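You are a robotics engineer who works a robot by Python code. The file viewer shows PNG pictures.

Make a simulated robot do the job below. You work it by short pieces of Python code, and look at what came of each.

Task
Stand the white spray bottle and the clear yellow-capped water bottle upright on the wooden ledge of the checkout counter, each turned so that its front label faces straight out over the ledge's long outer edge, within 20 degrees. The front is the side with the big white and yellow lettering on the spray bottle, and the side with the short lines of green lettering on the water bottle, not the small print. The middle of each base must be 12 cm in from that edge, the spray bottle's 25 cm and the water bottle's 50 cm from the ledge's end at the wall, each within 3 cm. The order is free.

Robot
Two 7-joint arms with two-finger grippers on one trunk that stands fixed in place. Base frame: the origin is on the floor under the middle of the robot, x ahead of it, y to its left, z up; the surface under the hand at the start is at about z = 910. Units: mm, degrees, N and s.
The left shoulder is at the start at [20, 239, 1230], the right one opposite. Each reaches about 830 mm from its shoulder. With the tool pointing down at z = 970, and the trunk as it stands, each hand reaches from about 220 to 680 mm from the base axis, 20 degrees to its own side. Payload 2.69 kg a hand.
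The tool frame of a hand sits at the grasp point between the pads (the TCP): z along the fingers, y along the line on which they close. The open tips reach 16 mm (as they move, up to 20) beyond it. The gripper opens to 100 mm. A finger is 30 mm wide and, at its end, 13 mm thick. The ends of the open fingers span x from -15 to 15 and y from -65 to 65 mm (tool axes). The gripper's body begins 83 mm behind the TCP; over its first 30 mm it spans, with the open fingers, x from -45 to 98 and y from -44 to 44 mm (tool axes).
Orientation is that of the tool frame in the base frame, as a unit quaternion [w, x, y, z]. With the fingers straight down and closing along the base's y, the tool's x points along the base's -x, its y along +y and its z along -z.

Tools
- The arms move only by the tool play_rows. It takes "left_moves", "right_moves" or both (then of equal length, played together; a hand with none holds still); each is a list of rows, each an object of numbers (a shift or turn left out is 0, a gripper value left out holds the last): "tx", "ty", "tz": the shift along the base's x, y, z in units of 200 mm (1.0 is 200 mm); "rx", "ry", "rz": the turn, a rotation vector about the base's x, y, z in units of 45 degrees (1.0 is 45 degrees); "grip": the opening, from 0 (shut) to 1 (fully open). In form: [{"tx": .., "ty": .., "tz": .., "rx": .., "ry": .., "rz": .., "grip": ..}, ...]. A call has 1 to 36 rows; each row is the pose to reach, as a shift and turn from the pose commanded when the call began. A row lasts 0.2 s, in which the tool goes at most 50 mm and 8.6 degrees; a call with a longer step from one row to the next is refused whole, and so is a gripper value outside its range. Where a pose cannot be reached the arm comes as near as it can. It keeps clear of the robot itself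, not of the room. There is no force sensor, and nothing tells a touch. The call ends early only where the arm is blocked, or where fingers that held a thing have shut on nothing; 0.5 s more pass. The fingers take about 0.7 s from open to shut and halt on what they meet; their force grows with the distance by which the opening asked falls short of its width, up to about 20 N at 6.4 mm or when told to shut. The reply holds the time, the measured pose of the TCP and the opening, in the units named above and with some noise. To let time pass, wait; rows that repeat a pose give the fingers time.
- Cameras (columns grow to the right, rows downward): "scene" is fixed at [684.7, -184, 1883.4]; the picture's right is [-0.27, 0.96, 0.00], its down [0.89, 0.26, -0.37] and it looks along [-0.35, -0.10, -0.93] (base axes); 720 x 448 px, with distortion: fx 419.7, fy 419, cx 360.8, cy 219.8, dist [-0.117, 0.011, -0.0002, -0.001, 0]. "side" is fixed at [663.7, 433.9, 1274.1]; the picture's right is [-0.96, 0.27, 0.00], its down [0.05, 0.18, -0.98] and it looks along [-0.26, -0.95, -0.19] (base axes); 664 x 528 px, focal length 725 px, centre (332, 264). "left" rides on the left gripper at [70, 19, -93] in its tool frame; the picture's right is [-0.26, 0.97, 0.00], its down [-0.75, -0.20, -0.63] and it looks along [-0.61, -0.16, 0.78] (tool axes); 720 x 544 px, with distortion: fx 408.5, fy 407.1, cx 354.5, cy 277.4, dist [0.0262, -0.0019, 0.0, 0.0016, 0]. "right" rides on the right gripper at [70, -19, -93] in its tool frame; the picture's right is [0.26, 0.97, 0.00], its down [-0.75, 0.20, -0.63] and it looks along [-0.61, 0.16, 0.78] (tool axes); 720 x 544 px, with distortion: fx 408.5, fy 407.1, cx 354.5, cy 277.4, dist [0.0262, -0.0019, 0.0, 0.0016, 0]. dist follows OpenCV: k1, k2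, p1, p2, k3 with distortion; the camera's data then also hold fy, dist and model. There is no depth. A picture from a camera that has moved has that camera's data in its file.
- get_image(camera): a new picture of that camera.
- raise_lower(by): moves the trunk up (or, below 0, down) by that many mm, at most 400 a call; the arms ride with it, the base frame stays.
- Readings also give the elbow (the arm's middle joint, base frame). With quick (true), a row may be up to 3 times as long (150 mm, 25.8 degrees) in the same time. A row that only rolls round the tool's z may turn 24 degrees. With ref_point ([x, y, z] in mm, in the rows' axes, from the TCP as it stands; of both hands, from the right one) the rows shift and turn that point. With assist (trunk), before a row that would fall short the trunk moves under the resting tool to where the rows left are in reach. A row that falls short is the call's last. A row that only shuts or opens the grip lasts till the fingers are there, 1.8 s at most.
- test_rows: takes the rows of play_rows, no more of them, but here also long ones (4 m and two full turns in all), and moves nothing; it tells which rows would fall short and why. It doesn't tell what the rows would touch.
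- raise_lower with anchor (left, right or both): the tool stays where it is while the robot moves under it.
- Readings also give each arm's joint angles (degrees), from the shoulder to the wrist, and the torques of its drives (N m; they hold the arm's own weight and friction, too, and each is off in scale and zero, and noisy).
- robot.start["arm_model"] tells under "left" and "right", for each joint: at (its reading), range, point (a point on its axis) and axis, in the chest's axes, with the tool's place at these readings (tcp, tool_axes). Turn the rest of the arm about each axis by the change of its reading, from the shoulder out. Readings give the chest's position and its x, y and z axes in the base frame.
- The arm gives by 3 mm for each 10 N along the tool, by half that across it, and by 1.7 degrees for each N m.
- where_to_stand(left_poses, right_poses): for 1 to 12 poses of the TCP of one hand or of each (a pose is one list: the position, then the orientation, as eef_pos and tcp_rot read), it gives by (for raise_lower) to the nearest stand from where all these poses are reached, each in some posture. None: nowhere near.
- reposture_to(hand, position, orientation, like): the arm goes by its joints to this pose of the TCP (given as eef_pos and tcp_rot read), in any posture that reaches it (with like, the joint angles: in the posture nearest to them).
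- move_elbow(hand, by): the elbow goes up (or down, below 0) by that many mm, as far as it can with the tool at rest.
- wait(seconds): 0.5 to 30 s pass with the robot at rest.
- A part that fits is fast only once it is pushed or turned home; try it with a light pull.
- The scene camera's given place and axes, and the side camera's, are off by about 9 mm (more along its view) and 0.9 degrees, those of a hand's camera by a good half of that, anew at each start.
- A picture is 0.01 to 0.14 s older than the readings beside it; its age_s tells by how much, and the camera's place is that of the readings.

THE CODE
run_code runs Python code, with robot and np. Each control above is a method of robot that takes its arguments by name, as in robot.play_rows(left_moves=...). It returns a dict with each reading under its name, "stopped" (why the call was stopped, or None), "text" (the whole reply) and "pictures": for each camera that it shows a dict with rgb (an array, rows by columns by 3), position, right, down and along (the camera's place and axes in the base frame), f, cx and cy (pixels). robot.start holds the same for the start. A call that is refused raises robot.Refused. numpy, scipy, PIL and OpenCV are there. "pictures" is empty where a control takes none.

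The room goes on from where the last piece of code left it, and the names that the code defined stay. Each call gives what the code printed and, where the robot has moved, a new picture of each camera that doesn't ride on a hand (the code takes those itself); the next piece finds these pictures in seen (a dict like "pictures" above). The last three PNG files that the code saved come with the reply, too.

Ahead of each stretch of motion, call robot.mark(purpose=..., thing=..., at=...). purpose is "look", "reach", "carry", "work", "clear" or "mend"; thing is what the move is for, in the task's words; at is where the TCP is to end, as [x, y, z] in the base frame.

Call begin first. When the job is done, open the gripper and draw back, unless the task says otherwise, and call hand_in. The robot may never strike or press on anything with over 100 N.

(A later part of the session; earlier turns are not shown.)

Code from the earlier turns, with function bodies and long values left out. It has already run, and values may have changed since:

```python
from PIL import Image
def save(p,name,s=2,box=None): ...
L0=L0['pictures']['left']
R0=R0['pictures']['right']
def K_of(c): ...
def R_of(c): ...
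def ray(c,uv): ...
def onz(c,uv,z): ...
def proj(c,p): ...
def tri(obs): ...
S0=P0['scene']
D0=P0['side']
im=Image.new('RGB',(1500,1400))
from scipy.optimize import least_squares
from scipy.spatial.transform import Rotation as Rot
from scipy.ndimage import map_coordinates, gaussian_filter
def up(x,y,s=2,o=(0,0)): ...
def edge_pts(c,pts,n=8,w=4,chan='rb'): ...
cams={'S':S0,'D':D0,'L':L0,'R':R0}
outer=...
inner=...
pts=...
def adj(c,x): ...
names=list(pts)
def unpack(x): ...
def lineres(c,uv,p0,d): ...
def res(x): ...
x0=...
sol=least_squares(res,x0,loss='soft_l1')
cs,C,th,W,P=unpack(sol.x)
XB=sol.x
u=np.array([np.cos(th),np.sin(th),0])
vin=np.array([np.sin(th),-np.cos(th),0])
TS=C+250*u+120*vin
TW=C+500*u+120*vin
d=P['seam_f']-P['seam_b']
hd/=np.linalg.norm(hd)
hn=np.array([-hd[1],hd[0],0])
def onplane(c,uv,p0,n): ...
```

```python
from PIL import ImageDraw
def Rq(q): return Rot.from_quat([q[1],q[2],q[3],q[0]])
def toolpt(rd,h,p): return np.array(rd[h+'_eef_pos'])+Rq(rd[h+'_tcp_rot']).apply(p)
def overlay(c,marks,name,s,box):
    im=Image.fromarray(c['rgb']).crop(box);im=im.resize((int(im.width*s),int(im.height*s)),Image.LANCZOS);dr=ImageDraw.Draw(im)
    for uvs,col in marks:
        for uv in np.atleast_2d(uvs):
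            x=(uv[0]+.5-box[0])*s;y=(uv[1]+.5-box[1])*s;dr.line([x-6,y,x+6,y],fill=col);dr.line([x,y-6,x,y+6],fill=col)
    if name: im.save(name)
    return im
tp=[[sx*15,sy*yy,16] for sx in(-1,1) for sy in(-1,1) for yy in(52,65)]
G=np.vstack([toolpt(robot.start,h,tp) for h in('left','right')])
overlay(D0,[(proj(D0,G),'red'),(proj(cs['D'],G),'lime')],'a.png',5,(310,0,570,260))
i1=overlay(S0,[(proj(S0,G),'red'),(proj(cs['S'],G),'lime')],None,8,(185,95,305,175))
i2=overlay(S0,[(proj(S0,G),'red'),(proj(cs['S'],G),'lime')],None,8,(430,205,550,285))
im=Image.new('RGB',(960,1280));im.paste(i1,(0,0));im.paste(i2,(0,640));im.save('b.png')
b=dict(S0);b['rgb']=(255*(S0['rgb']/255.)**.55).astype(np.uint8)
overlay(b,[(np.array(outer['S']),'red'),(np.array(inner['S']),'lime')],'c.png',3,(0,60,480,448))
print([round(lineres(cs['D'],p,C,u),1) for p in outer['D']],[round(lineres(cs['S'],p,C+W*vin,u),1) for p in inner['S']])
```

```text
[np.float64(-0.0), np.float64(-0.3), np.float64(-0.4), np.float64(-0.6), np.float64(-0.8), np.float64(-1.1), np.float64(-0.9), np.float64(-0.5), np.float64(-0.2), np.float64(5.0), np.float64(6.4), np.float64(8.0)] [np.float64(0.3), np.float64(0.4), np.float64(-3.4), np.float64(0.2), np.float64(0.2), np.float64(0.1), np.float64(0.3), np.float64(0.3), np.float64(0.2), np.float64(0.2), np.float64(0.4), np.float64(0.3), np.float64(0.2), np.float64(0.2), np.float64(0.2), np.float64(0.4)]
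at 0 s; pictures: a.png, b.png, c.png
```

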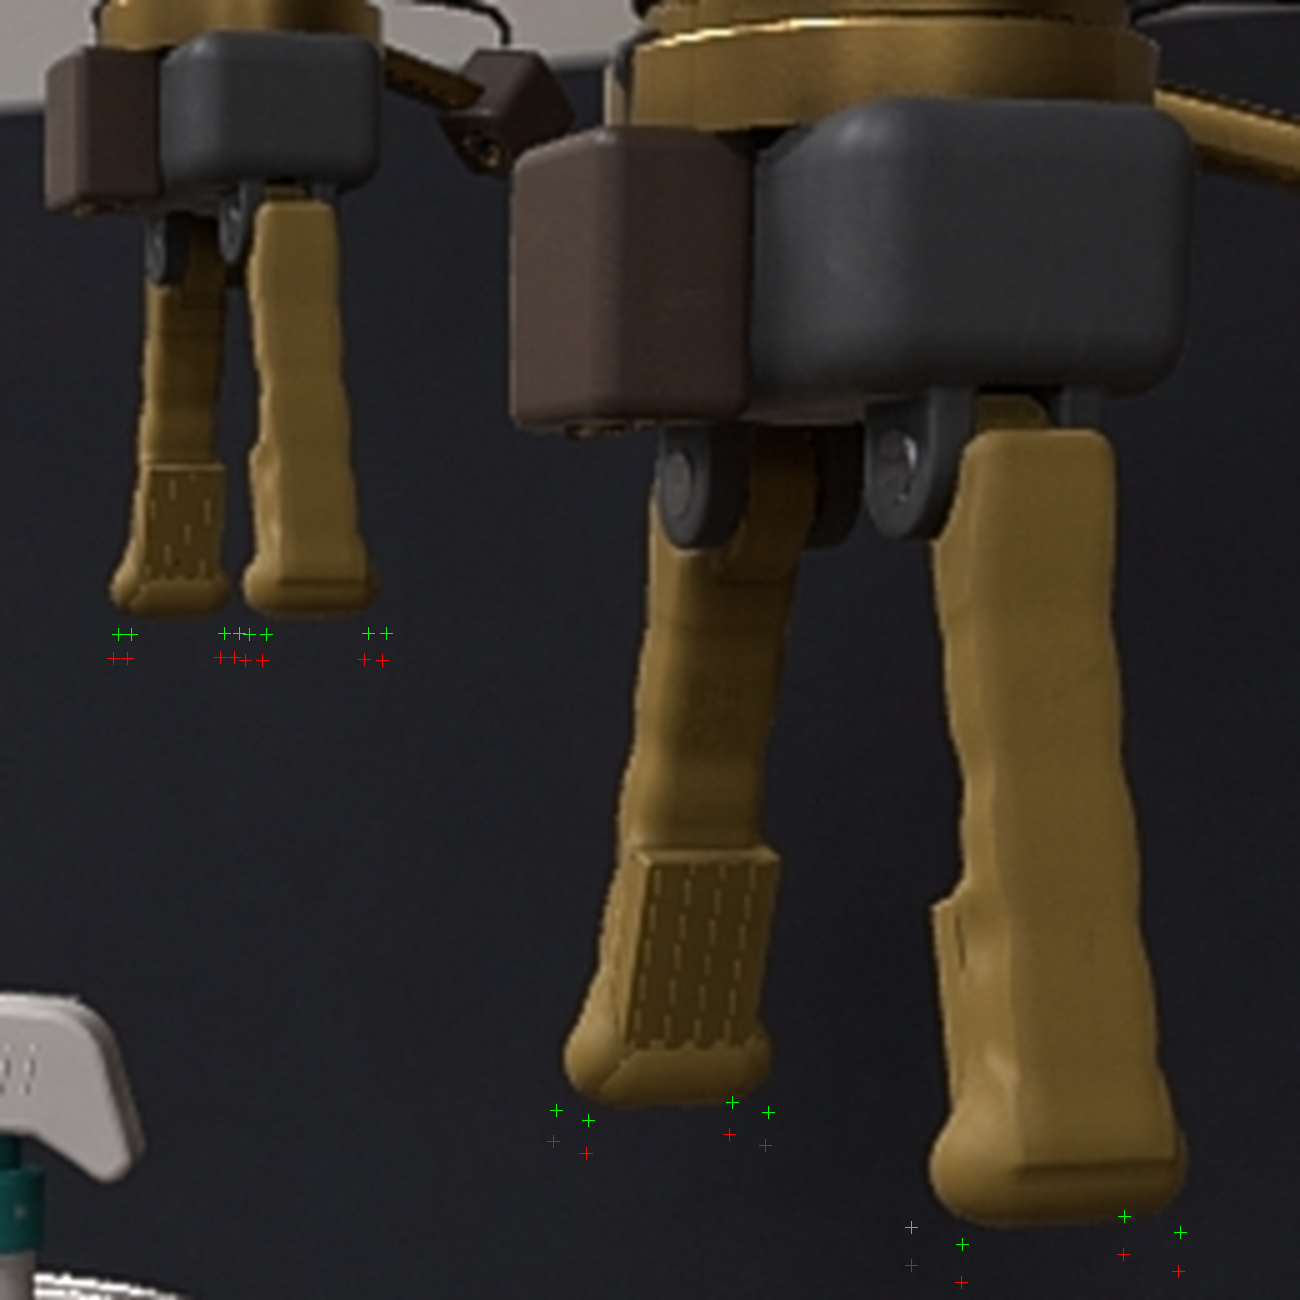

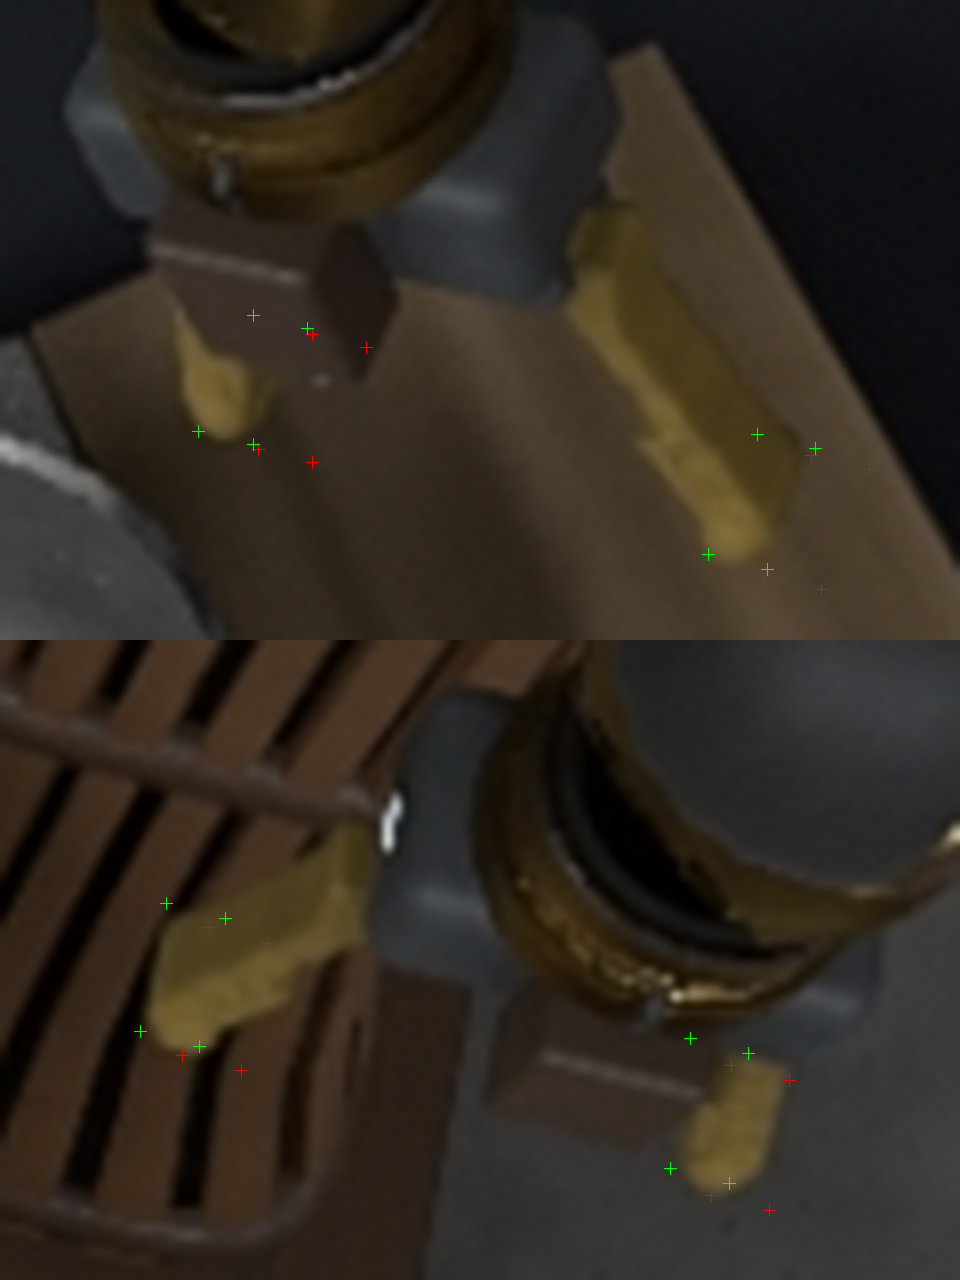

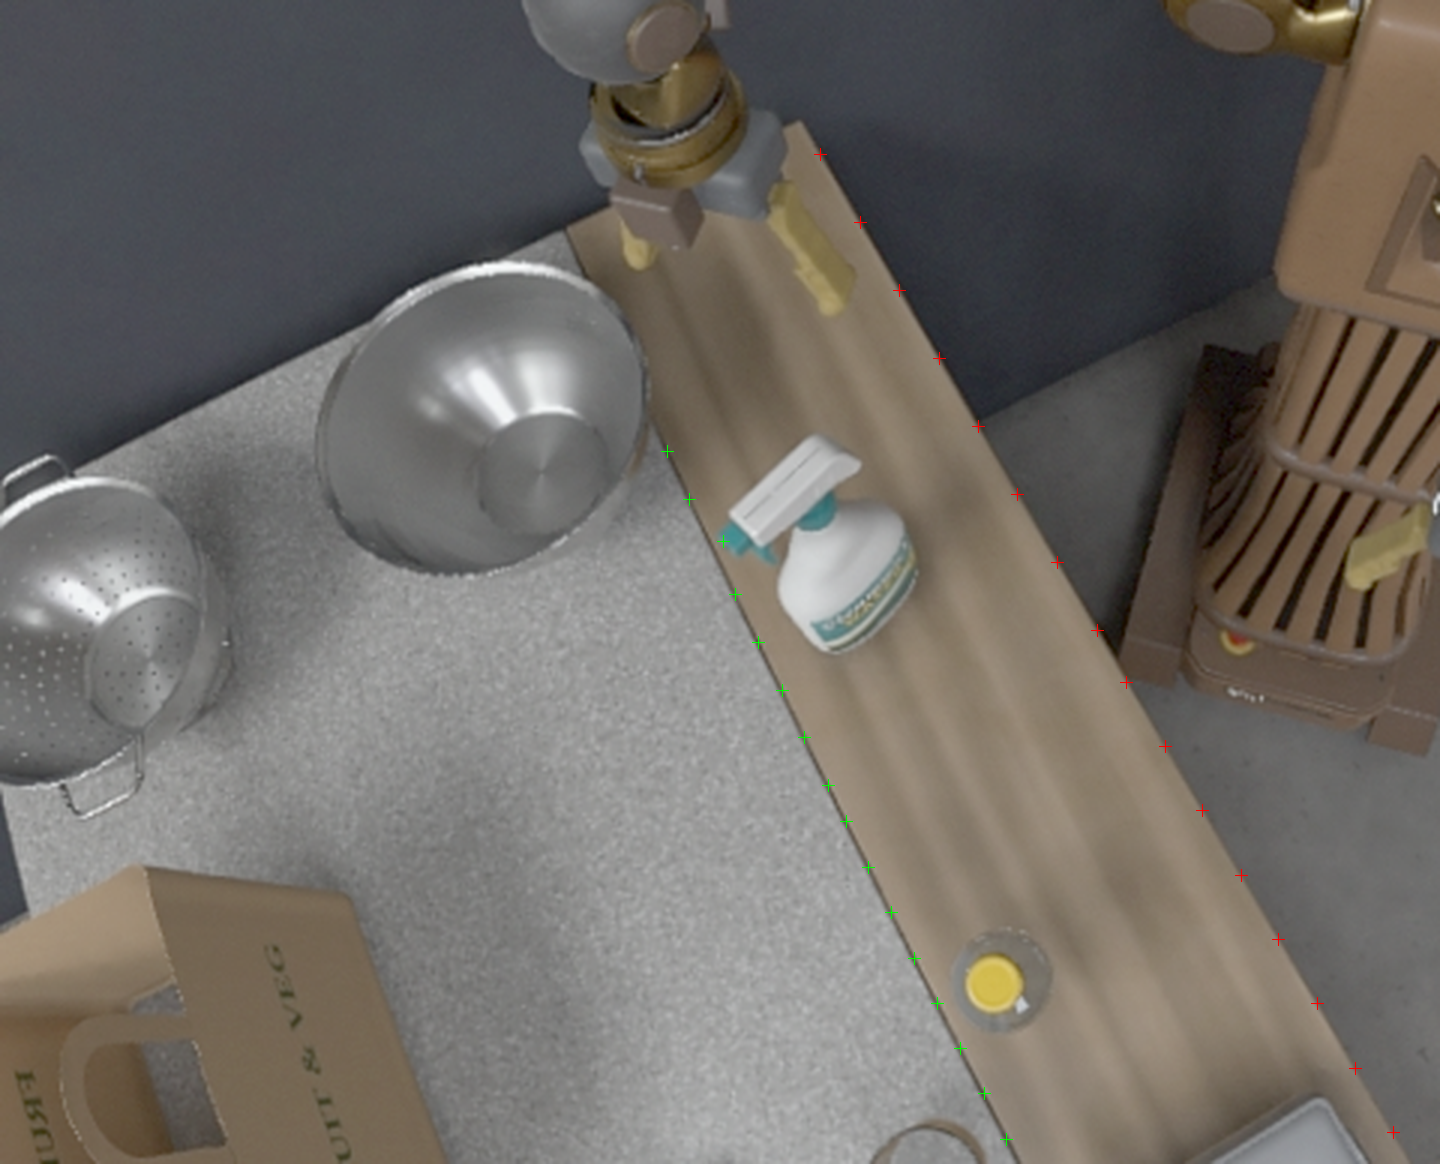

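```python
outer['D']=outer['D'][:9]; inner['S'].pop(2)
pts['bowl']={'S':up(542,472,3,(0,60)),'R':up(166,49)}
names=list(pts)
known=[('S',up(222,408,8,(185,95)),toolpt(robot.start,'right',[-8.5,-58,9])),
('S',up(737,530,8,(185,95)),toolpt(robot.start,'right',[-8.5,58,9])),
('S',up(182,378,8,(430,205)),toolpt(robot.start,'left',[-8.5,-58,9])),
('S',up(719,520,8,(430,205)),toolpt(robot.start,'left',[-8.5,58,9])),
('D',up(170,590,5,(310,0)),toolpt(robot.start,'right',[0,-58,9])),
('D',up(311,587,5,(310,0)),toolpt(robot.start,'right',[0,58,9])),
('D',up(669,1060,5,(310,0)),toolpt(robot.start,'left',[0,-58,9])),
('D',up(1058,1166,5,(310,0)),toolpt(robot.start,'left',[0,58,9]))]
def res2(x):
    cs=unpack(x)[0]
    return np.r_[res(x),np.concatenate([(proj(cs[k],p)-uv)/1. for k,uv,p in known])]
x0=np.r_[XB,tri([(cams[c],uv) for c,uv in pts['bowl'].items()])[0]]
sol=least_squares(res2,x0,loss='soft_l1')
cs,C,th,W,P=unpack(sol.x);XB2=sol.x
print(sol.x[:24].reshape(4,6),C,np.degrees(th),W,sol.cost,sol.fun[-16:])
print(np.sqrt(np.diag(np.linalg.inv(sol.jac.T@sol.jac)))[24:35])
for n in ('cap','seam_f','seam_b','bowl'): print(n,P[n])
u=np.array([np.cos(th),np.sin(th),0]);vin=np.array([np.sin(th),-np.cos(th),0])
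TS=C+250*u+120*vin;TW=C+500*u+120*vin;print(TS,TW)
d=P['seam_f']-P['seam_b'];print('head dir',np.degrees(np.arctan2(d[1],d[0])))
hd=d*[1,1,0];hd/=np.linalg.norm(hd);hn=np.array([-hd[1],hd[0],0])
for nm,xy in dict(collarC=(392,340),trig=(190,418),top=(350,78),headbot=(390,243),baseL=(154,1335),baseR=(657,1335)).items():
    p=onplane(cs['D'],up(*xy,6,(240,185)),P['seam_b'],hn);print(nm,p,((p-P['seam_b'])@hd).round(1))
for xy in [(150,1205),(272,1275),(520,655),(658,750)]:
    p=onz(cs['R'],up(*xy,5,(300,70)),1179 if xy[1]>1000 else 1140);print('head w',((p-P['seam_b'])@hn).round(1))
nD=cs['D']['position']-P['cap'];nD[2]=0;nD/=np.linalg.norm(nD)
for nm,xy in dict(shL=(125,560),shR=(482,520),labTL=(116,705),labTR=(498,665),labBL=(140,975),labBR=(513,925),bL=(168,1240),bR=(524,1200),capL=(173,130),capR=(362,108)).items():
    print(nm,onplane(cs['D'],up(*xy,5,(30,270)),P['cap'],nD))
# pad extent
for xy in [(712,858),(690,1045)]:
    print('pad',onplane(cs['D'],up(*xy,5,(310,0)),np.array([431,-23.8-48,1211]),np.array([0,1.,0]))-[431,-23.8,1211])
```

```text
[[-4.65  0.16 -5.82  0.63 -0.12 -0.5 ]
 [-1.88 -6.62 -3.2   0.31 -0.34 -0.07]
 [-1.65 -0.28 -1.99 -0.13 -0.01  0.19]
 [-4.06 -1.34  3.44  0.15  0.28 -0.1 ]] [  35.49 -627.93  908.06] 44.86460619977194 238.4800214503935 11.242175286114588 [ 0.15 -0.51 -0.11 -0.16  0.41 -0.11 -0.39 -0.63  0.15  0.69 -0.01  0.6
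 -0.39 -0.55  0.12  0.14]
[3.43 3.73 2.04 0.15 1.12 1.37 1.46 1.27 1.34 1.42 1.87]
cap [ 704.92 -223.19 1125.88]
seam_f [ 496.13 -435.22 1181.56]
seam_b [ 437.26 -407.51 1177.88]
bowl [ 431.28 -713.19  911.97]
[ 297.34 -536.62  908.06] [ 474.53 -360.27  908.06]
head dir -25.20167198188762
collarC [ 459.36 -417.91 1126.25] 24.4
trig [ 497.69 -435.95 1109.09] 66.8
top [ 466.56 -421.3  1179.19] 32.4
headbot [ 459.52 -417.99 1146.03] 24.6
baseL [ 508.68 -441.12  909.22] 78.9
baseR [ 410.31 -394.83  916.19] -29.8
head w -10.6
head w 10.5
head w -12.5
head w 11.7
shL [ 733.97 -221.26 1046.12]
shR [ 673.52 -225.27 1045.98]
labTL [ 737.42 -221.04 1019.54]
labTR [ 672.31 -225.35 1017.96]
labBL [ 737.22 -221.05  967.98]
labBR [ 672.53 -225.34  966.86]
bL [ 736.26 -221.11  915.61]
bR [ 673.64 -225.26  911.29]
capL [ 720.57 -222.15 1122.7 ]
capR [ 689.33 -224.22 1123.99]
pad [ -1.93 -48.    21.82]
pad [  0.82 -48.    -6.06]
at 0 s; pictures: none, as the robot has not moved
```

```python
RD=Rq([0,0,1,0])
def ori(yaw,pitch=0): return Rot.from_euler('z',yaw,degrees=True)*Rot.from_euler('y',-pitch,degrees=True)*RD
def qof(R): q=R.as_quat(); return [float(q[3]),float(q[0]),float(q[1]),float(q[2])]
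cmd={'p':np.array(robot.start['right_eef_pos']),'R':Rq(robot.start['right_tcp_rot'])}
def row(p,R,g=None):
    d=(np.array(p)-cmd['p'])/200; r=np.degrees((R*cmd['R'].inv()).as_rotvec())/45
    o=dict(tx=d[0],ty=d[1],tz=d[2],rx=r[0],ry=r[1],rz=r[2]);o={k:float(v) for k,v in o.items()}
    if g is not None:o['grip']=float(g)
    return o
GS=np.array([459.4,-418,1162.]);PS=np.array([TS[0],TS[1],1162.])
GW=np.array([705,-223.2,1012.]);PW=np.array([TW[0],TW[1],1012.])
for pit,yw in((45,0),(60,0)):
    Rw=ori(yw,pit);a=Rw.apply([0,0,1]);Rw2=ori(yw+5,pit);a2=Rw2.apply([0,0,1])
    seq=[(GS,ori(-25.2)),(PS+[0,0,25],ori(44.9)),(PS,ori(44.9)),(PS+[0,0,60],ori(44.9)),(GW-110*a,Rw),(GW,Rw),(PW+[0,0,25],Rw2),(PW,Rw2),(PW-120*a2,Rw2)]
    r=robot.test_rows(right_moves=[row(p,R) for p,R in seq]);print(pit,yw,r)
    print(robot.where_to_stand(right_poses=[list(map(float,p))+qof(R) for p,R in seq])['text'])
for z in(1010,1020,1030):
    q=np.array([onz(cs['S'],up(*xy,3,(0,60)),z)[:2] for xy in[(500,262),(650,380),(450,576),(317,450),(600,510),(380,312)]])
    print(z,np.linalg.norm(q-P['bowl'][:2],axis=1))
```

```text
45 0 {'stopped': None, 'text': 'every row is in reach', 'every row is in reach': '', 'pictures': {}}
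by: 0.0
60 0 {'stopped': None, 'text': 'right hand would fall short: row 9 (row 9: joint 4 at its end (1 is at the shoulder); short by 24.0 mm and 0.0 degrees; the last pose is in reach with the trunk moved by 100.0 mm; with assist the robot looks for a place from which the rows are in reach)', 'right hand would fall short': 'row 9 (row 9: joint 4 at its end (1 is at the shoulder); short by 24.0 mm and 0.0 degrees; the last pose is in reach with the trunk moved by 100.0 mm; with assist the robot looks for a place from which the rows are in reach)', 'pictures': {}}
by: 100.0
1010 [146.92 124.39 121.82 143.28 116.39 153.01]
1020 [140.2  126.61 124.34 137.29 121.77 144.5 ]
1030 [133.63 129.08 127.1  131.51 127.15 136.  ]
at 0 s; pictures: scene, side
```

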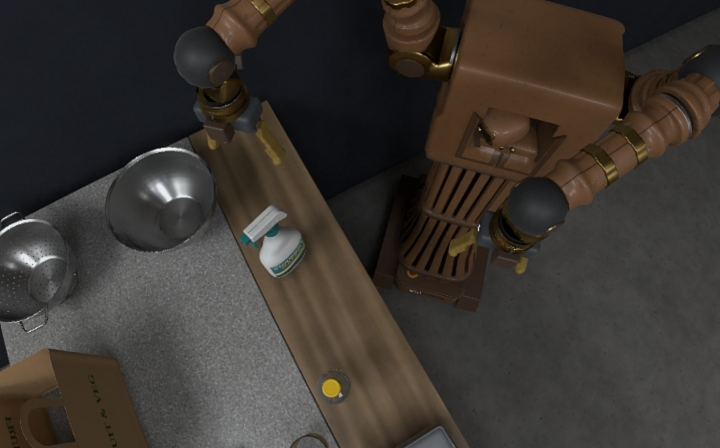

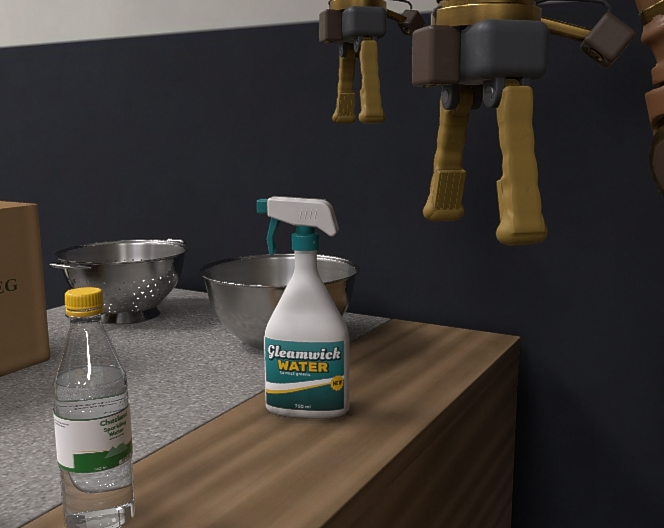

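```python
from scipy.special import comb
from scipy.spatial.transform import Slerp
def bez(cp):
    cp=np.array(cp,float);n=len(cp)-1
    return lambda s:sum(comb(n,i)*s**i*(1-s)**(n-i)*cp[i] for i in range(n+1))
def sm(s,a=0,b=1):
    t=np.clip((s-a)/(b-a),0,1);return t*t*(3-2*t)
def path(cp,R1,n,rwin=(0,1),g=None,gwin=(0,1),R0=None):
    B=bez(cp);sl=Slerp([0,1],Rot.concatenate([R0 if R0 is not None else cmd['R'],R1]));out=[]
    for i in range(1,n+1):
        t=i/n;out.append((B(sm(t)),sl(float(sm(t,*rwin))),None if g is None else g[0]+(g[1]-g[0])*sm(t,*gwin)))
    return out
def steps(pl):
    ps=[cmd['p']]+[a[0] for a in pl];Rs=[cmd['R']]+[a[1] for a in pl]
    return max(np.linalg.norm(b-a) for a,b in zip(ps,ps[1:])),max(np.degrees((b*a.inv()).magnitude()) for a,b in zip(Rs,Rs[1:]))
def go(pl,**kw):
    r=robot.play_rows(right_moves=[row(*a) for a in pl],**kw)
    if r['stopped'] is None: cmd['p'],cmd['R']=np.array(pl[-1][0]),pl[-1][1]
    print(r['stopped']);print(r['text']);return r
pl=path([cmd['p'],GS+[0,0,105],GS+[0,0,70],GS],ori(-25.2),9,(0,.7),(1,.7),(0,.7))
print(steps(pl));[print(a[0]) for a in pl]
robot.mark(purpose='reach',thing='white spray bottle',at=GS.tolist())
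r1=go(pl)
print(r1['pictures'].keys())
R1=robot.get_image(camera='right')['pictures']['right'];save(R1,'a.png',2)
D1=robot.get_image(camera='side')['pictures']['side'];save(D1,'b.png',6,(230,130,380,290))
```

```text
(np.float64(25.002902454498884), np.float64(5.875834211366102))
[ 388.34 -455.29 1280.21]
[ 406.76 -445.62 1275.2 ]
[ 427.33 -434.83 1265.96]
[ 443.77 -426.2  1251.67]
[ 453.68 -421.   1232.39]
[ 458.03 -418.72 1209.64]
[ 459.24 -418.08 1186.86]
[ 459.4  -418.   1169.08]
[ 459.4 -418.  1162. ]
None
t: 3.1
left_eef_pos: [429.6, -24.3, 1208.8]
left_tcp_rot: [-0.001, 0.0, 1.0, 0.002]
left_width: 99.9
left_joint angles: [150.6, -7.9, 41.1, 82.6, -15.1, -69.9, 45.1]
left_joint torques: [11.7, 7.17, 1.65, -5.09, -0.03, 0.12, -0.04]
left_elbow: [194.3, 176.6, 1494.7]
right_eef_pos: [457.4, -416.4, 1162.6]
right_tcp_rot: [0.002, 0.218, 0.976, -0.002]
right_width: 70.2
right_joint angles: [151.8, 5.8, -25.9, 92.6, 8.8, -58.7, -4.8]
right_joint torques: [12.75, -5.67, -1.43, -5.55, -0.07, 0.03, 0.05]
right_elbow: [192.4, -284.4, 1498.8]
right joints allow a turn about the tool's z of: [200.0, -210.0]
trunk travel left (down, up): [-457.0, 233.0]
chest position: [20.8, 0.3, 1229.8]
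chest axes: [[0.9999, -0.0001, -0.0172], [0.0001, 1.0, 0.0], [0.0172, 0.0, 0.9999]]
dict_keys([])
at 3 s; pictures: scene, side, a.png, b.png
```

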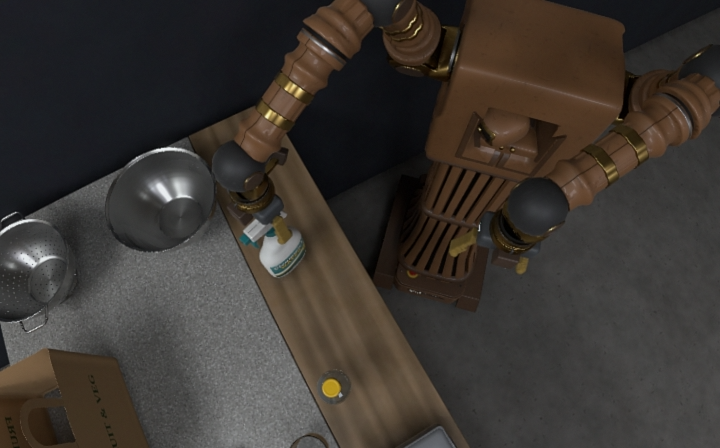

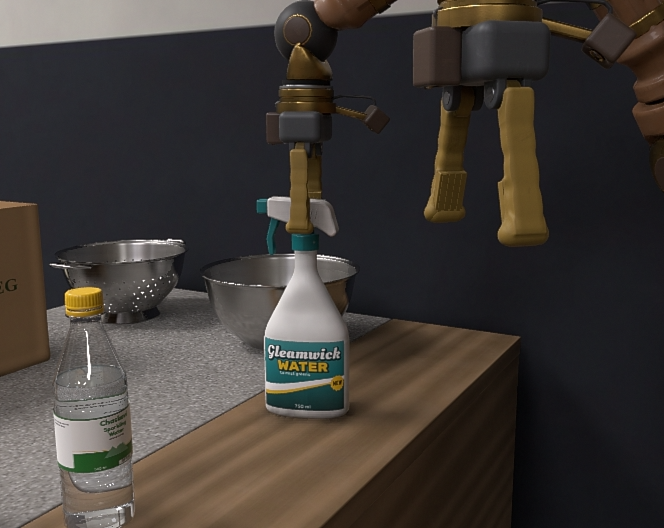

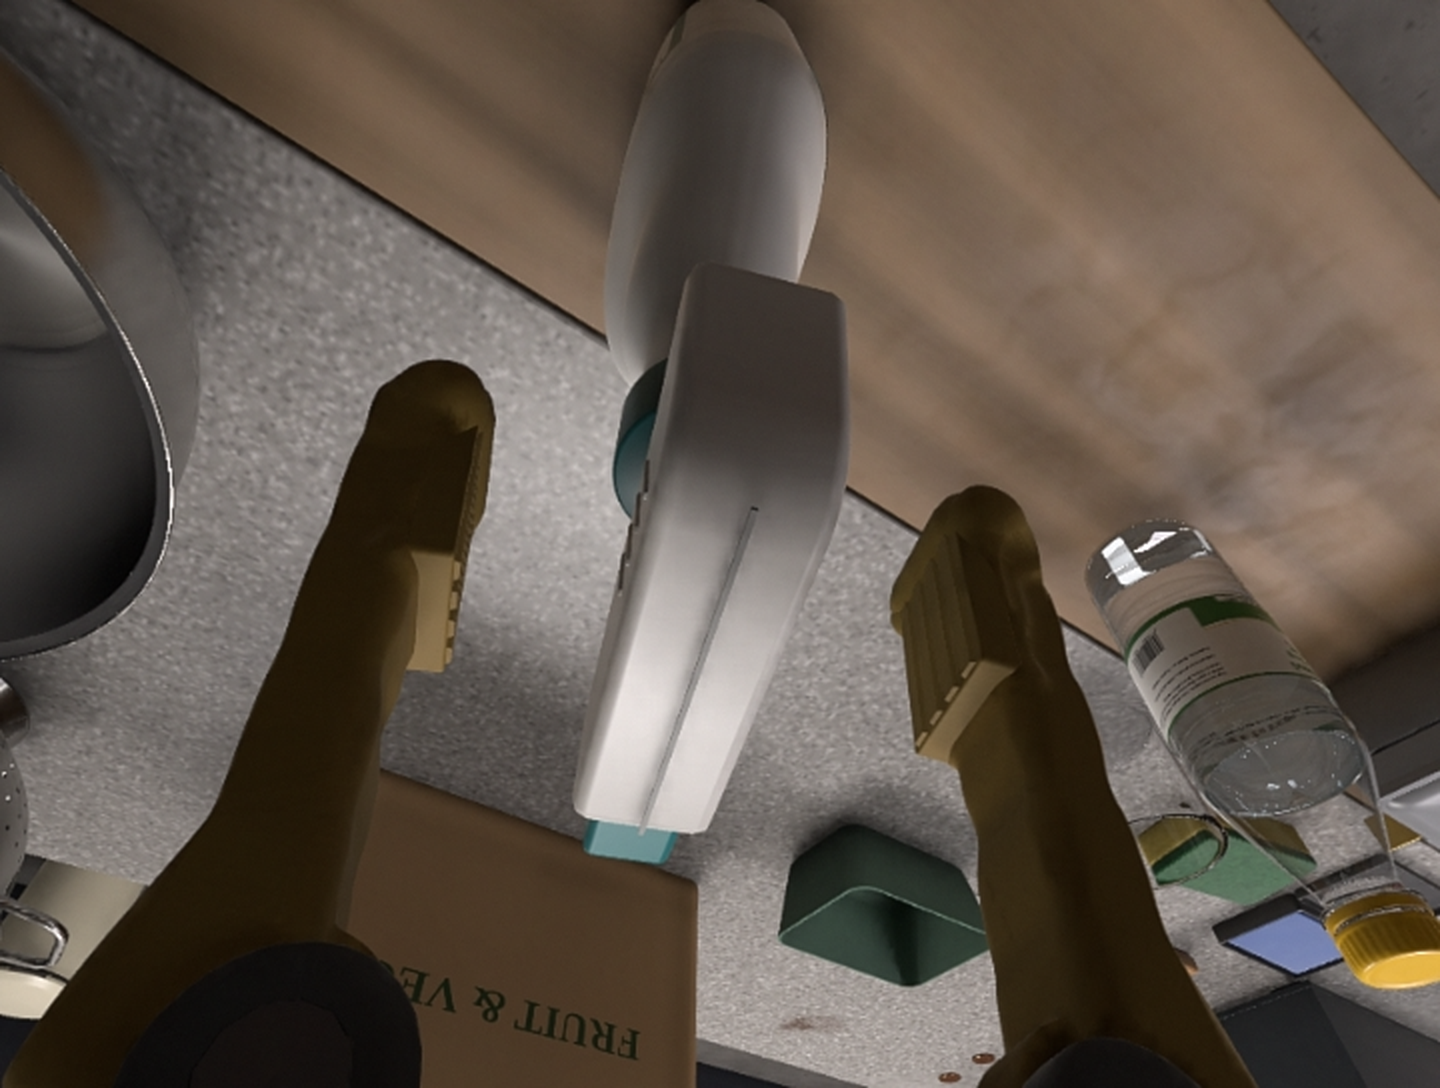

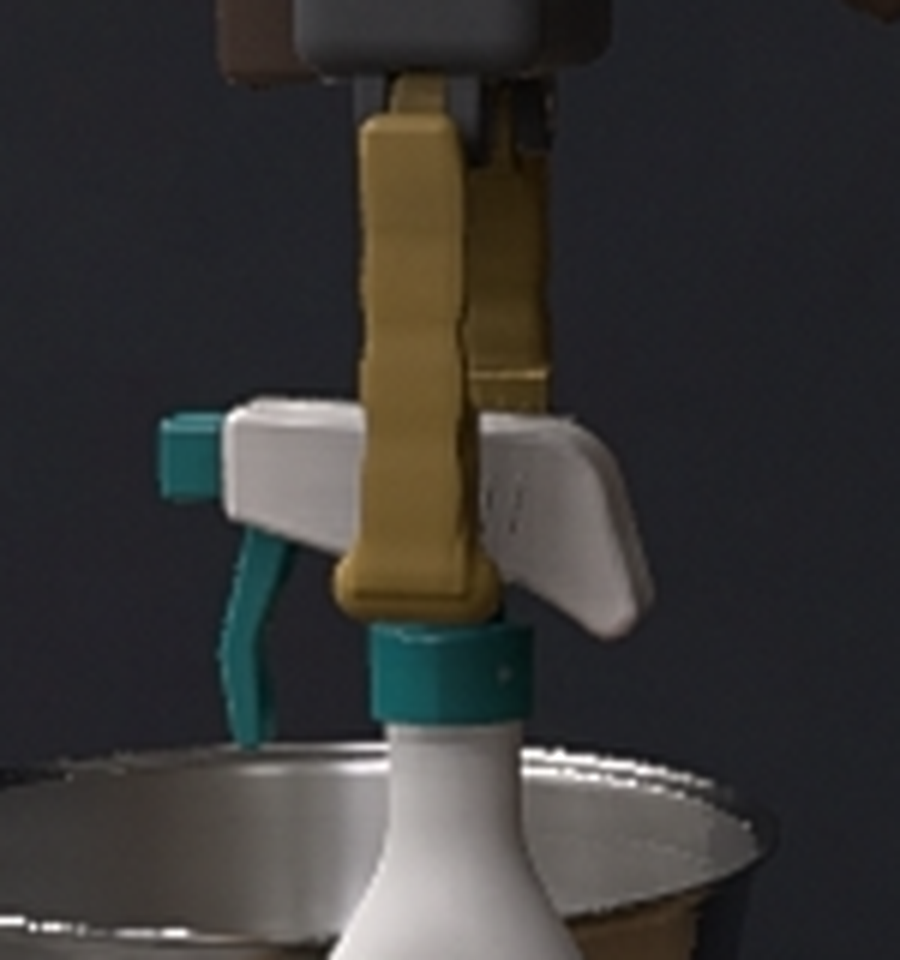

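```python
Rc0=R_of(R0);dpos=Rc0@XB2[18:21];drot=Rc0@XB2[21:24]
def adjR(c):
    M=R_of(c).T;return adj(c,np.r_[M@dpos,M@drot])
def adjS(c): return adj(c,XB2[0:6])
def adjD(c): return adj(c,XB2[6:12])
c1=adjR(R1)
sf=tri([(c1,up(643,830)),(cs['R'],pts['seam_f']['R']),(cs['S'],pts['seam_f']['S'])]);sb=tri([(c1,up(754,508)),(cs['R'],pts['seam_b']['R']),(cs['S'],pts['seam_b']['S'])])
Rt=Rq(r1['right_tcp_rot'])
loc=[Rt.inv().apply(s[0]-r1['right_eef_pos']) for s in(sf,sb)]
print(sf,sb,loc)
print('cap',tri([(c1,up(1400,968)),(cs['S'],pts['cap']['S']),(cs['D'],pts['cap']['D'])]))
if max(abs(l[1]) for l in loc)<4:
    r2=go([(cmd['p'],cmd['R'],0)])
    R2=robot.get_image(camera='right')['pictures']['right'];save(R2,'a.png',2)
```

```text
(array([ 496.19, -435.38, 1182.24]), [0.5, 0.6, 0.2]) (array([ 437.64, -408.01, 1178.84]), [1.1, 0.9, 0.4]) [array([-43.28,  -0.73, -19.43]), array([ 21.37,  -0.86, -16.34])]
cap (array([ 705.32, -224.71, 1125.66]), [1.8, 1.7, 0.2])
None
t: 3.9
left_eef_pos: [429.6, -24.3, 1208.8]
left_tcp_rot: [-0.001, 0.0, 1.0, 0.002]
left_width: 99.9
left_joint angles: [150.6, -7.9, 41.1, 82.6, -15.1, -69.9, 45.1]
left_joint torques: [11.26, 6.71, 1.26, -5.04, 0.01, 0.06, 0.01]
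left_elbow: [194.3, 176.6, 1494.7]
right_eef_pos: [457.3, -416.6, 1162.7]
right_tcp_rot: [0.002, 0.218, 0.976, 0.0]
right_width: 23.9
right_joint angles: [151.8, 5.9, -25.9, 92.4, 8.8, -58.9, -4.9]
right_joint torques: [12.7, -5.0, -1.28, -5.91, -0.05, 0.26, 0.04]
right_elbow: [194.5, -287.2, 1499.2]
right joints allow a turn about the tool's z of: [200.0, -210.0]
trunk travel left (down, up): [-457.0, 233.0]
chest position: [20.8, 0.3, 1229.8]
chest axes: [[0.9999, -0.0001, -0.0171], [0.0001, 1.0, 0.0001], [0.0171, -0.0001, 0.9999]]
at 4 s; pictures: scene, side, a.png
```

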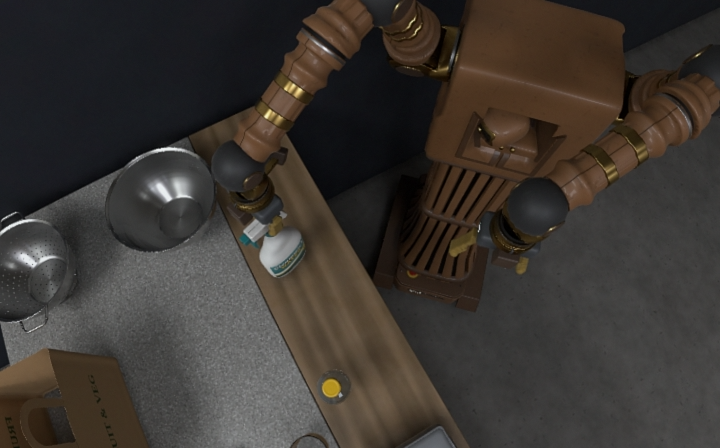

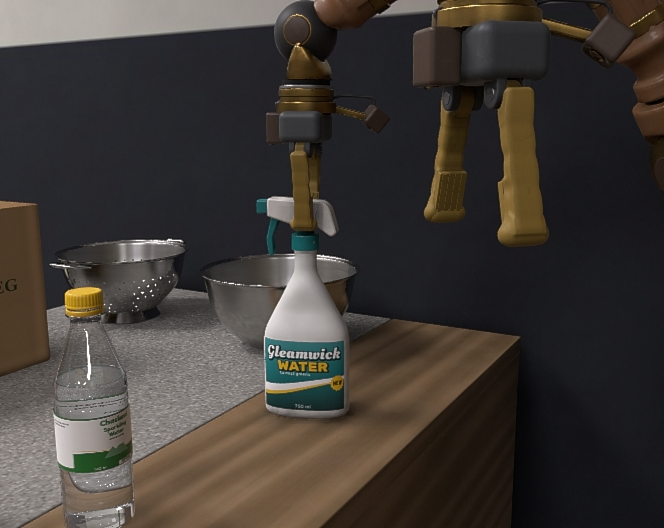

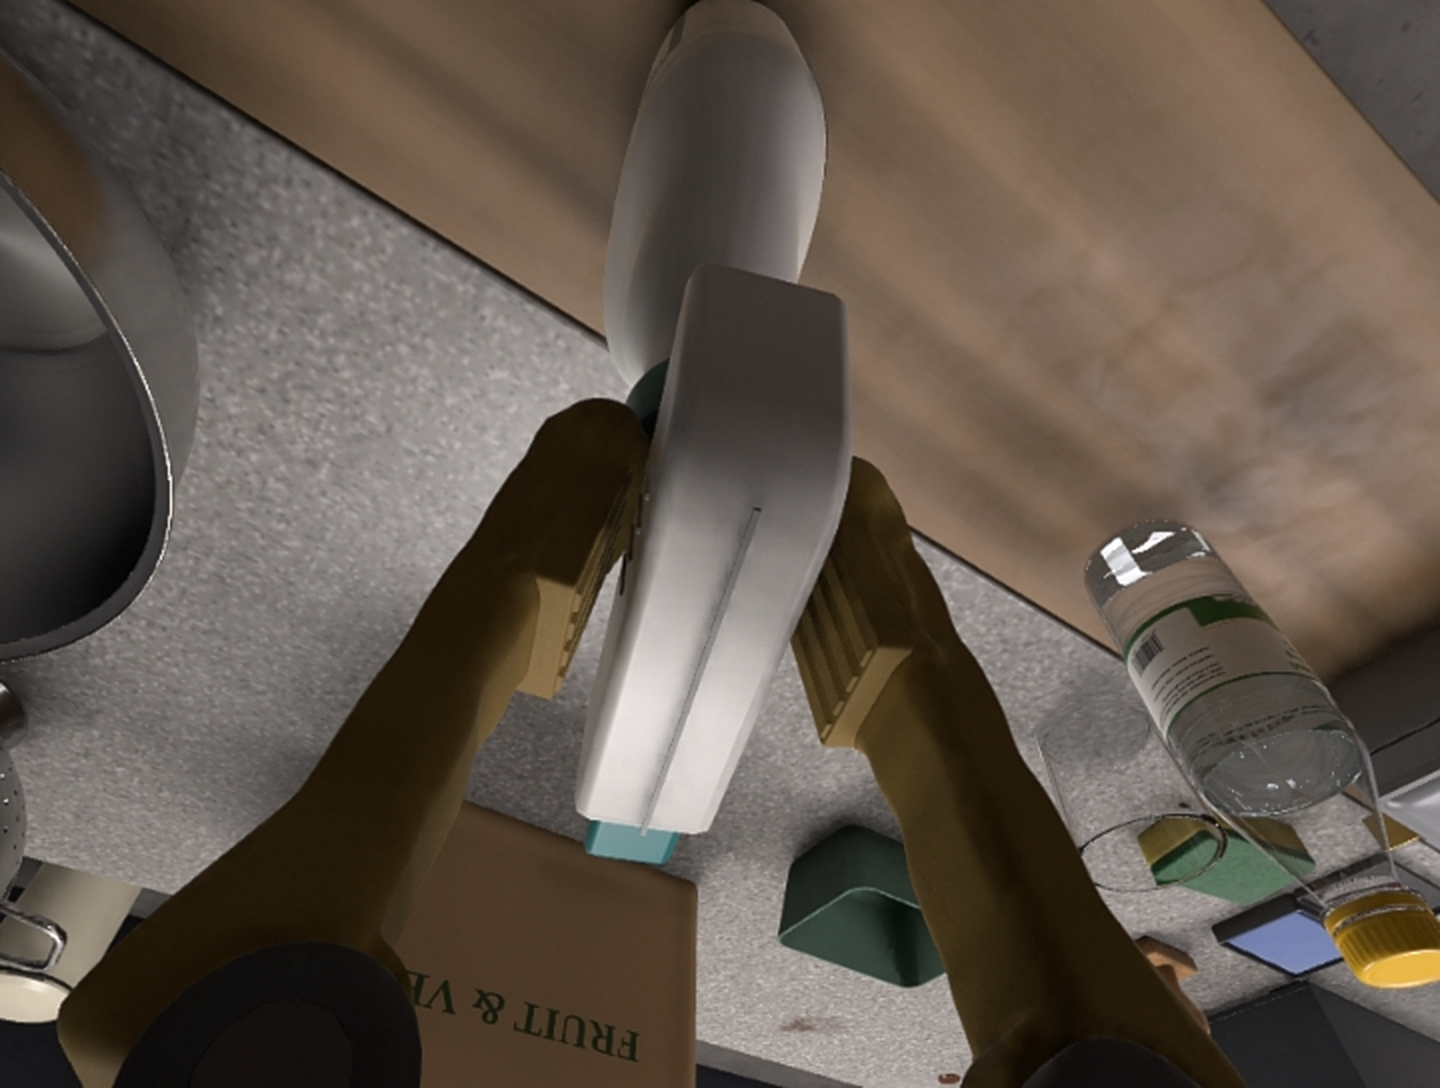

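```python
PS=np.array([TS[0]-1.5,TS[1]-1.5,1161.5])
pl=path([cmd['p'],cmd['p']+[0,0,42],cmd['p']+[0,0,36],PS+[0,0,36],PS+[0,0,42],PS],ori(44.9),20,(.14,.84),(0,0))
print(steps(pl));print(np.array([a[0] for a in pl]))
print(robot.test_rows(right_moves=[row(*a) for a in pl])['text'])
robot.mark(purpose='carry',thing='white spray bottle',at=PS.tolist())
r3=go(pl)
R3=robot.get_image(camera='right')['pictures']['right'];save(R3,'a.png',2)
D3=robot.get_image(camera='side')['pictures']['side'];save(D3,'b.png',5,(310,140,470,410))
```

```text
(np.float64(28.025713956094087), np.float64(7.484145772594756))
[[ 459.4  -418.   1163.5 ]
 [ 459.37 -418.03 1167.52]
 [ 459.07 -418.25 1173.1 ]
 [ 457.84 -419.15 1179.22]
 [ 454.53 -421.58 1184.98]
 [ 447.8  -426.52 1189.78]
 [ 436.54 -434.79 1193.37]
 [ 420.43 -446.62 1195.73]
 [ 400.2  -461.47 1197.02]
 [ 377.62 -478.06 1197.38]
 [ 355.04 -494.65 1196.88]
 [ 334.81 -509.5  1195.47]
 [ 318.7  -521.33 1193.01]
 [ 307.44 -529.6  1189.35]
 [ 300.71 -534.55 1184.51]
 [ 297.4  -536.97 1178.73]
 [ 296.17 -537.88 1172.6 ]
 [ 295.87 -538.1  1167.02]
 [ 295.84 -538.12 1163.  ]
 [ 295.84 -538.12 1161.5 ]]
every row is in reach
stopped in row 12 (right hand): the held thing left the tool; the commanded pose is now the measured one
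t: 6.7
left_eef_pos: [429.6, -24.7, 1208.4]
left_tcp_rot: [-0.001, 0.0, 1.0, 0.002]
left_width: 99.9
left_joint angles: [150.6, -8.0, 41.2, 82.5, -15.1, -70.0, 45.1]
left_joint torques: [11.74, 6.73, 1.75, -4.99, 0.02, 0.08, -0.02]
left_elbow: [194.8, 175.3, 1495.6]
right_eef_pos: [349.1, -496.8, 1196.6]
right_tcp_rot: [0.002, -0.178, 0.984, 0.002]
right_width: 0.2
right_joint angles: [171.5, 17.7, -32.9, 101.9, -10.4, -60.7, -51.2]
right_joint torques: [7.16, -9.68, 0.66, -6.07, -0.02, -0.08, 0.03]
right_elbow: [94.4, -353.0, 1525.0]
right joints allow a turn about the tool's z of: [280.0, -120.0]
trunk travel left (down, up): [-457.0, 233.0]
chest position: [21.1, 0.5, 1229.5]
chest axes: [[0.9998, -0.0001, -0.0174], [0.0001, 1.0, -0.0001], [0.0174, 0.0001, 0.9998]]
stopped in row 12 (right hand): the held thing left the tool; the commanded pose is now the measured one
at 7 s; pictures: scene, side, a.png, b.png
```

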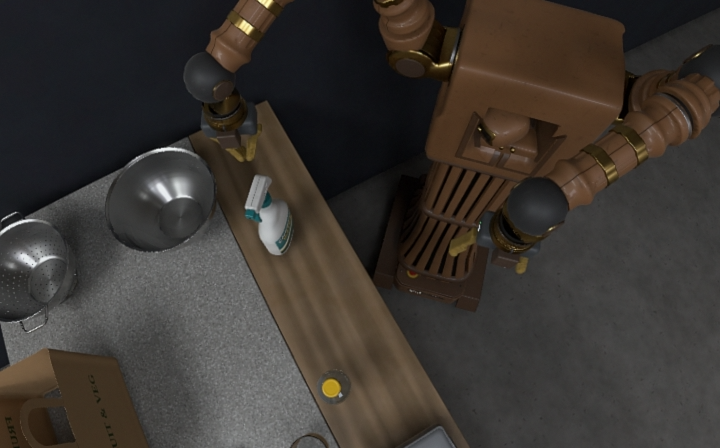

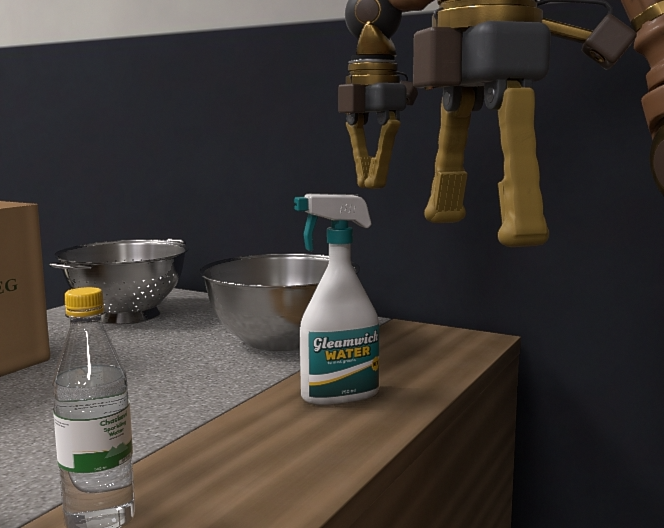

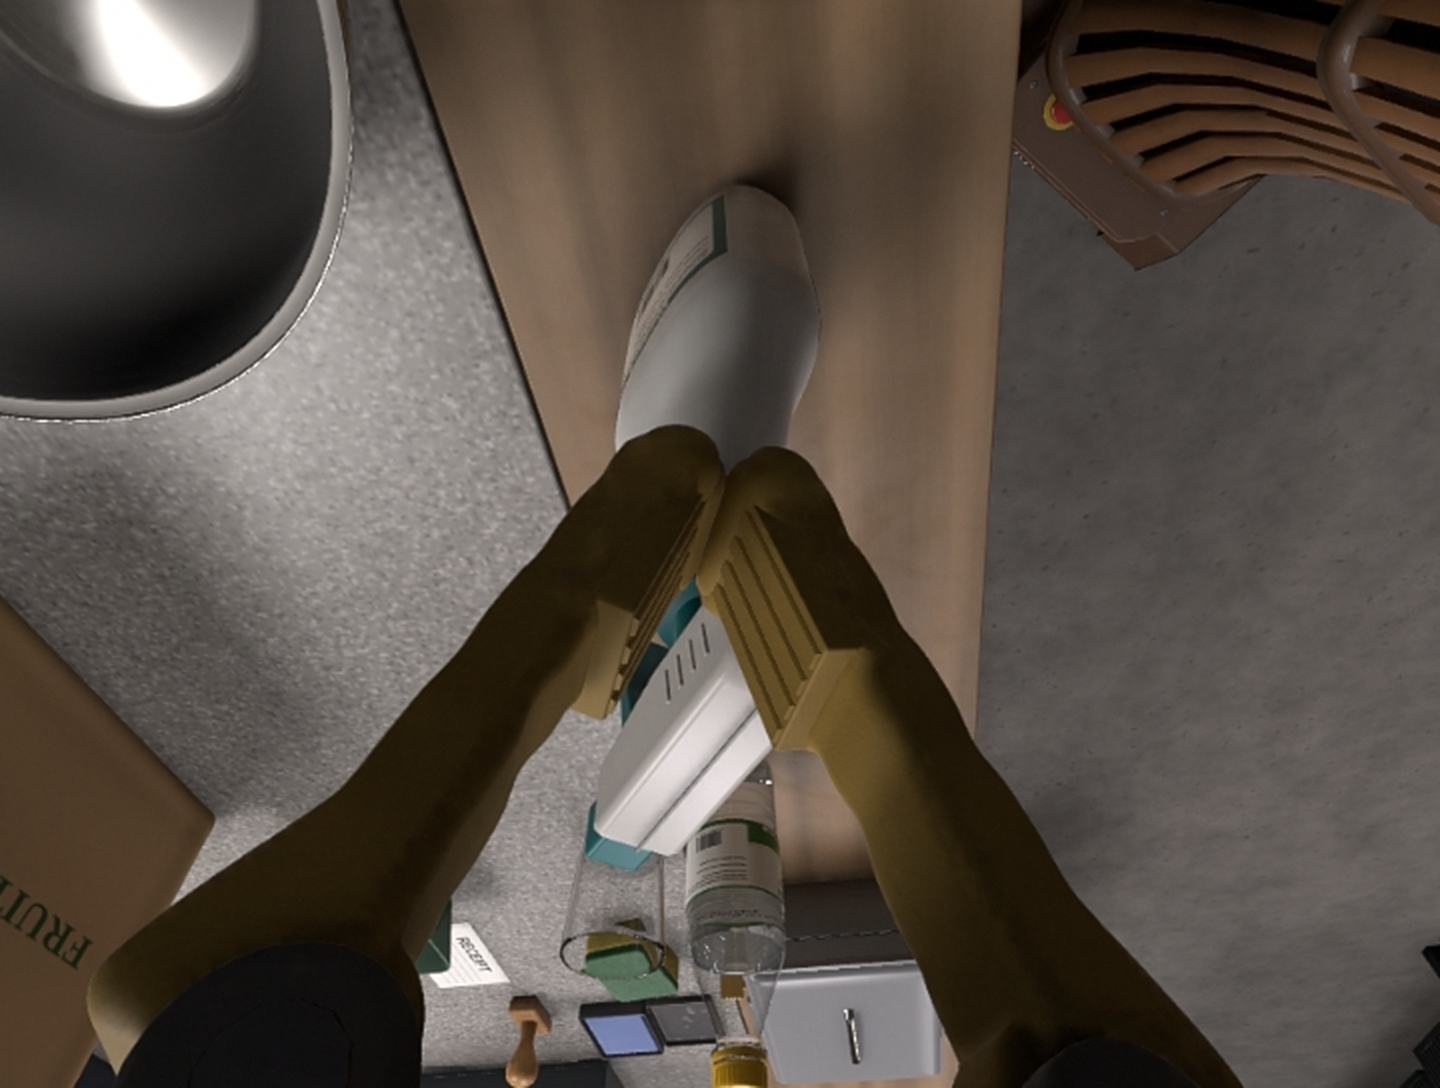

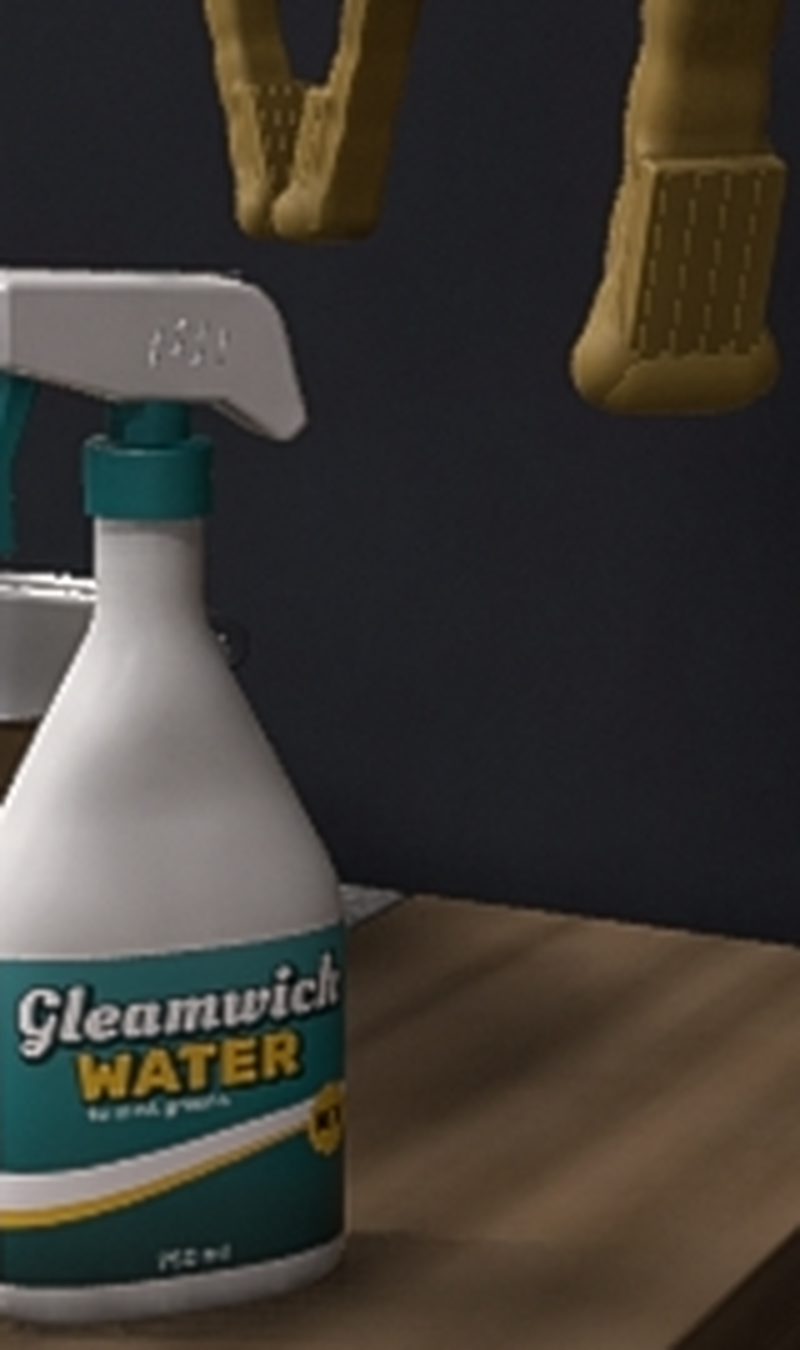

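```python
cmd['p']=np.array(r3['right_eef_pos']);cmd['R']=Rq(r3['right_tcp_rot'])
S3=seen['scene'];D3=seen['side']
c3=adjR(R3)
def toolcam(c,rd):
    Ri=Rq(rd['right_tcp_rot']).inv();c=dict(c);c['position']=Ri.apply(c['position']-rd['right_eef_pos'])
    for k in('right','down','along'):c[k]=Ri.apply(c[k])
    return c
tc=toolcam(c3,r3);tm=dict(tc)
for k in('position','right','down','along'):tm[k]=tc[k]*[1,-1,1]
for nm,a,b in[('0 top',(635,613),(826,651)),('0 bot',(702,493),(753,505)),('24 top',(574,586),(877,645)),('70 top',(453,556),(979,660)),('70 bot',(477,425),(955,535)),('100 top',(367,546),(1043,680)),('100 bot',(372,411),(1030,556))]:
    print(nm,tri([(tc,up(*b)),(tm,up(*a))]))
save(S3,'a.png',10,(220,160,320,270));save(D3,'b.png',6,(280,170,400,410));save(R3,'c.png',6,(270,270,420,460))
```

```text
0 top (array([  9.82,  11.19, -30.1 ]), [0.1, 0.1])
0 bot (array([ 9.94,  3.66, -3.92]), [0.1, 0.1])
24 top (array([  9.17,  18.27, -26.79]), [0.1, 0.1])
70 top (array([  9.12,  31.89, -25.74]), [0.2, 0.2])
70 bot (array([10.21, 34.84, -0.32]), [0.4, 0.4])
100 top (array([  8.2 ,  41.01, -25.95]), [0.3, 0.3])
100 bot (array([ 7.77, 48.91,  1.72]), [0.2, 0.2])
at 7 s; pictures: a.png, b.png, c.png
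```

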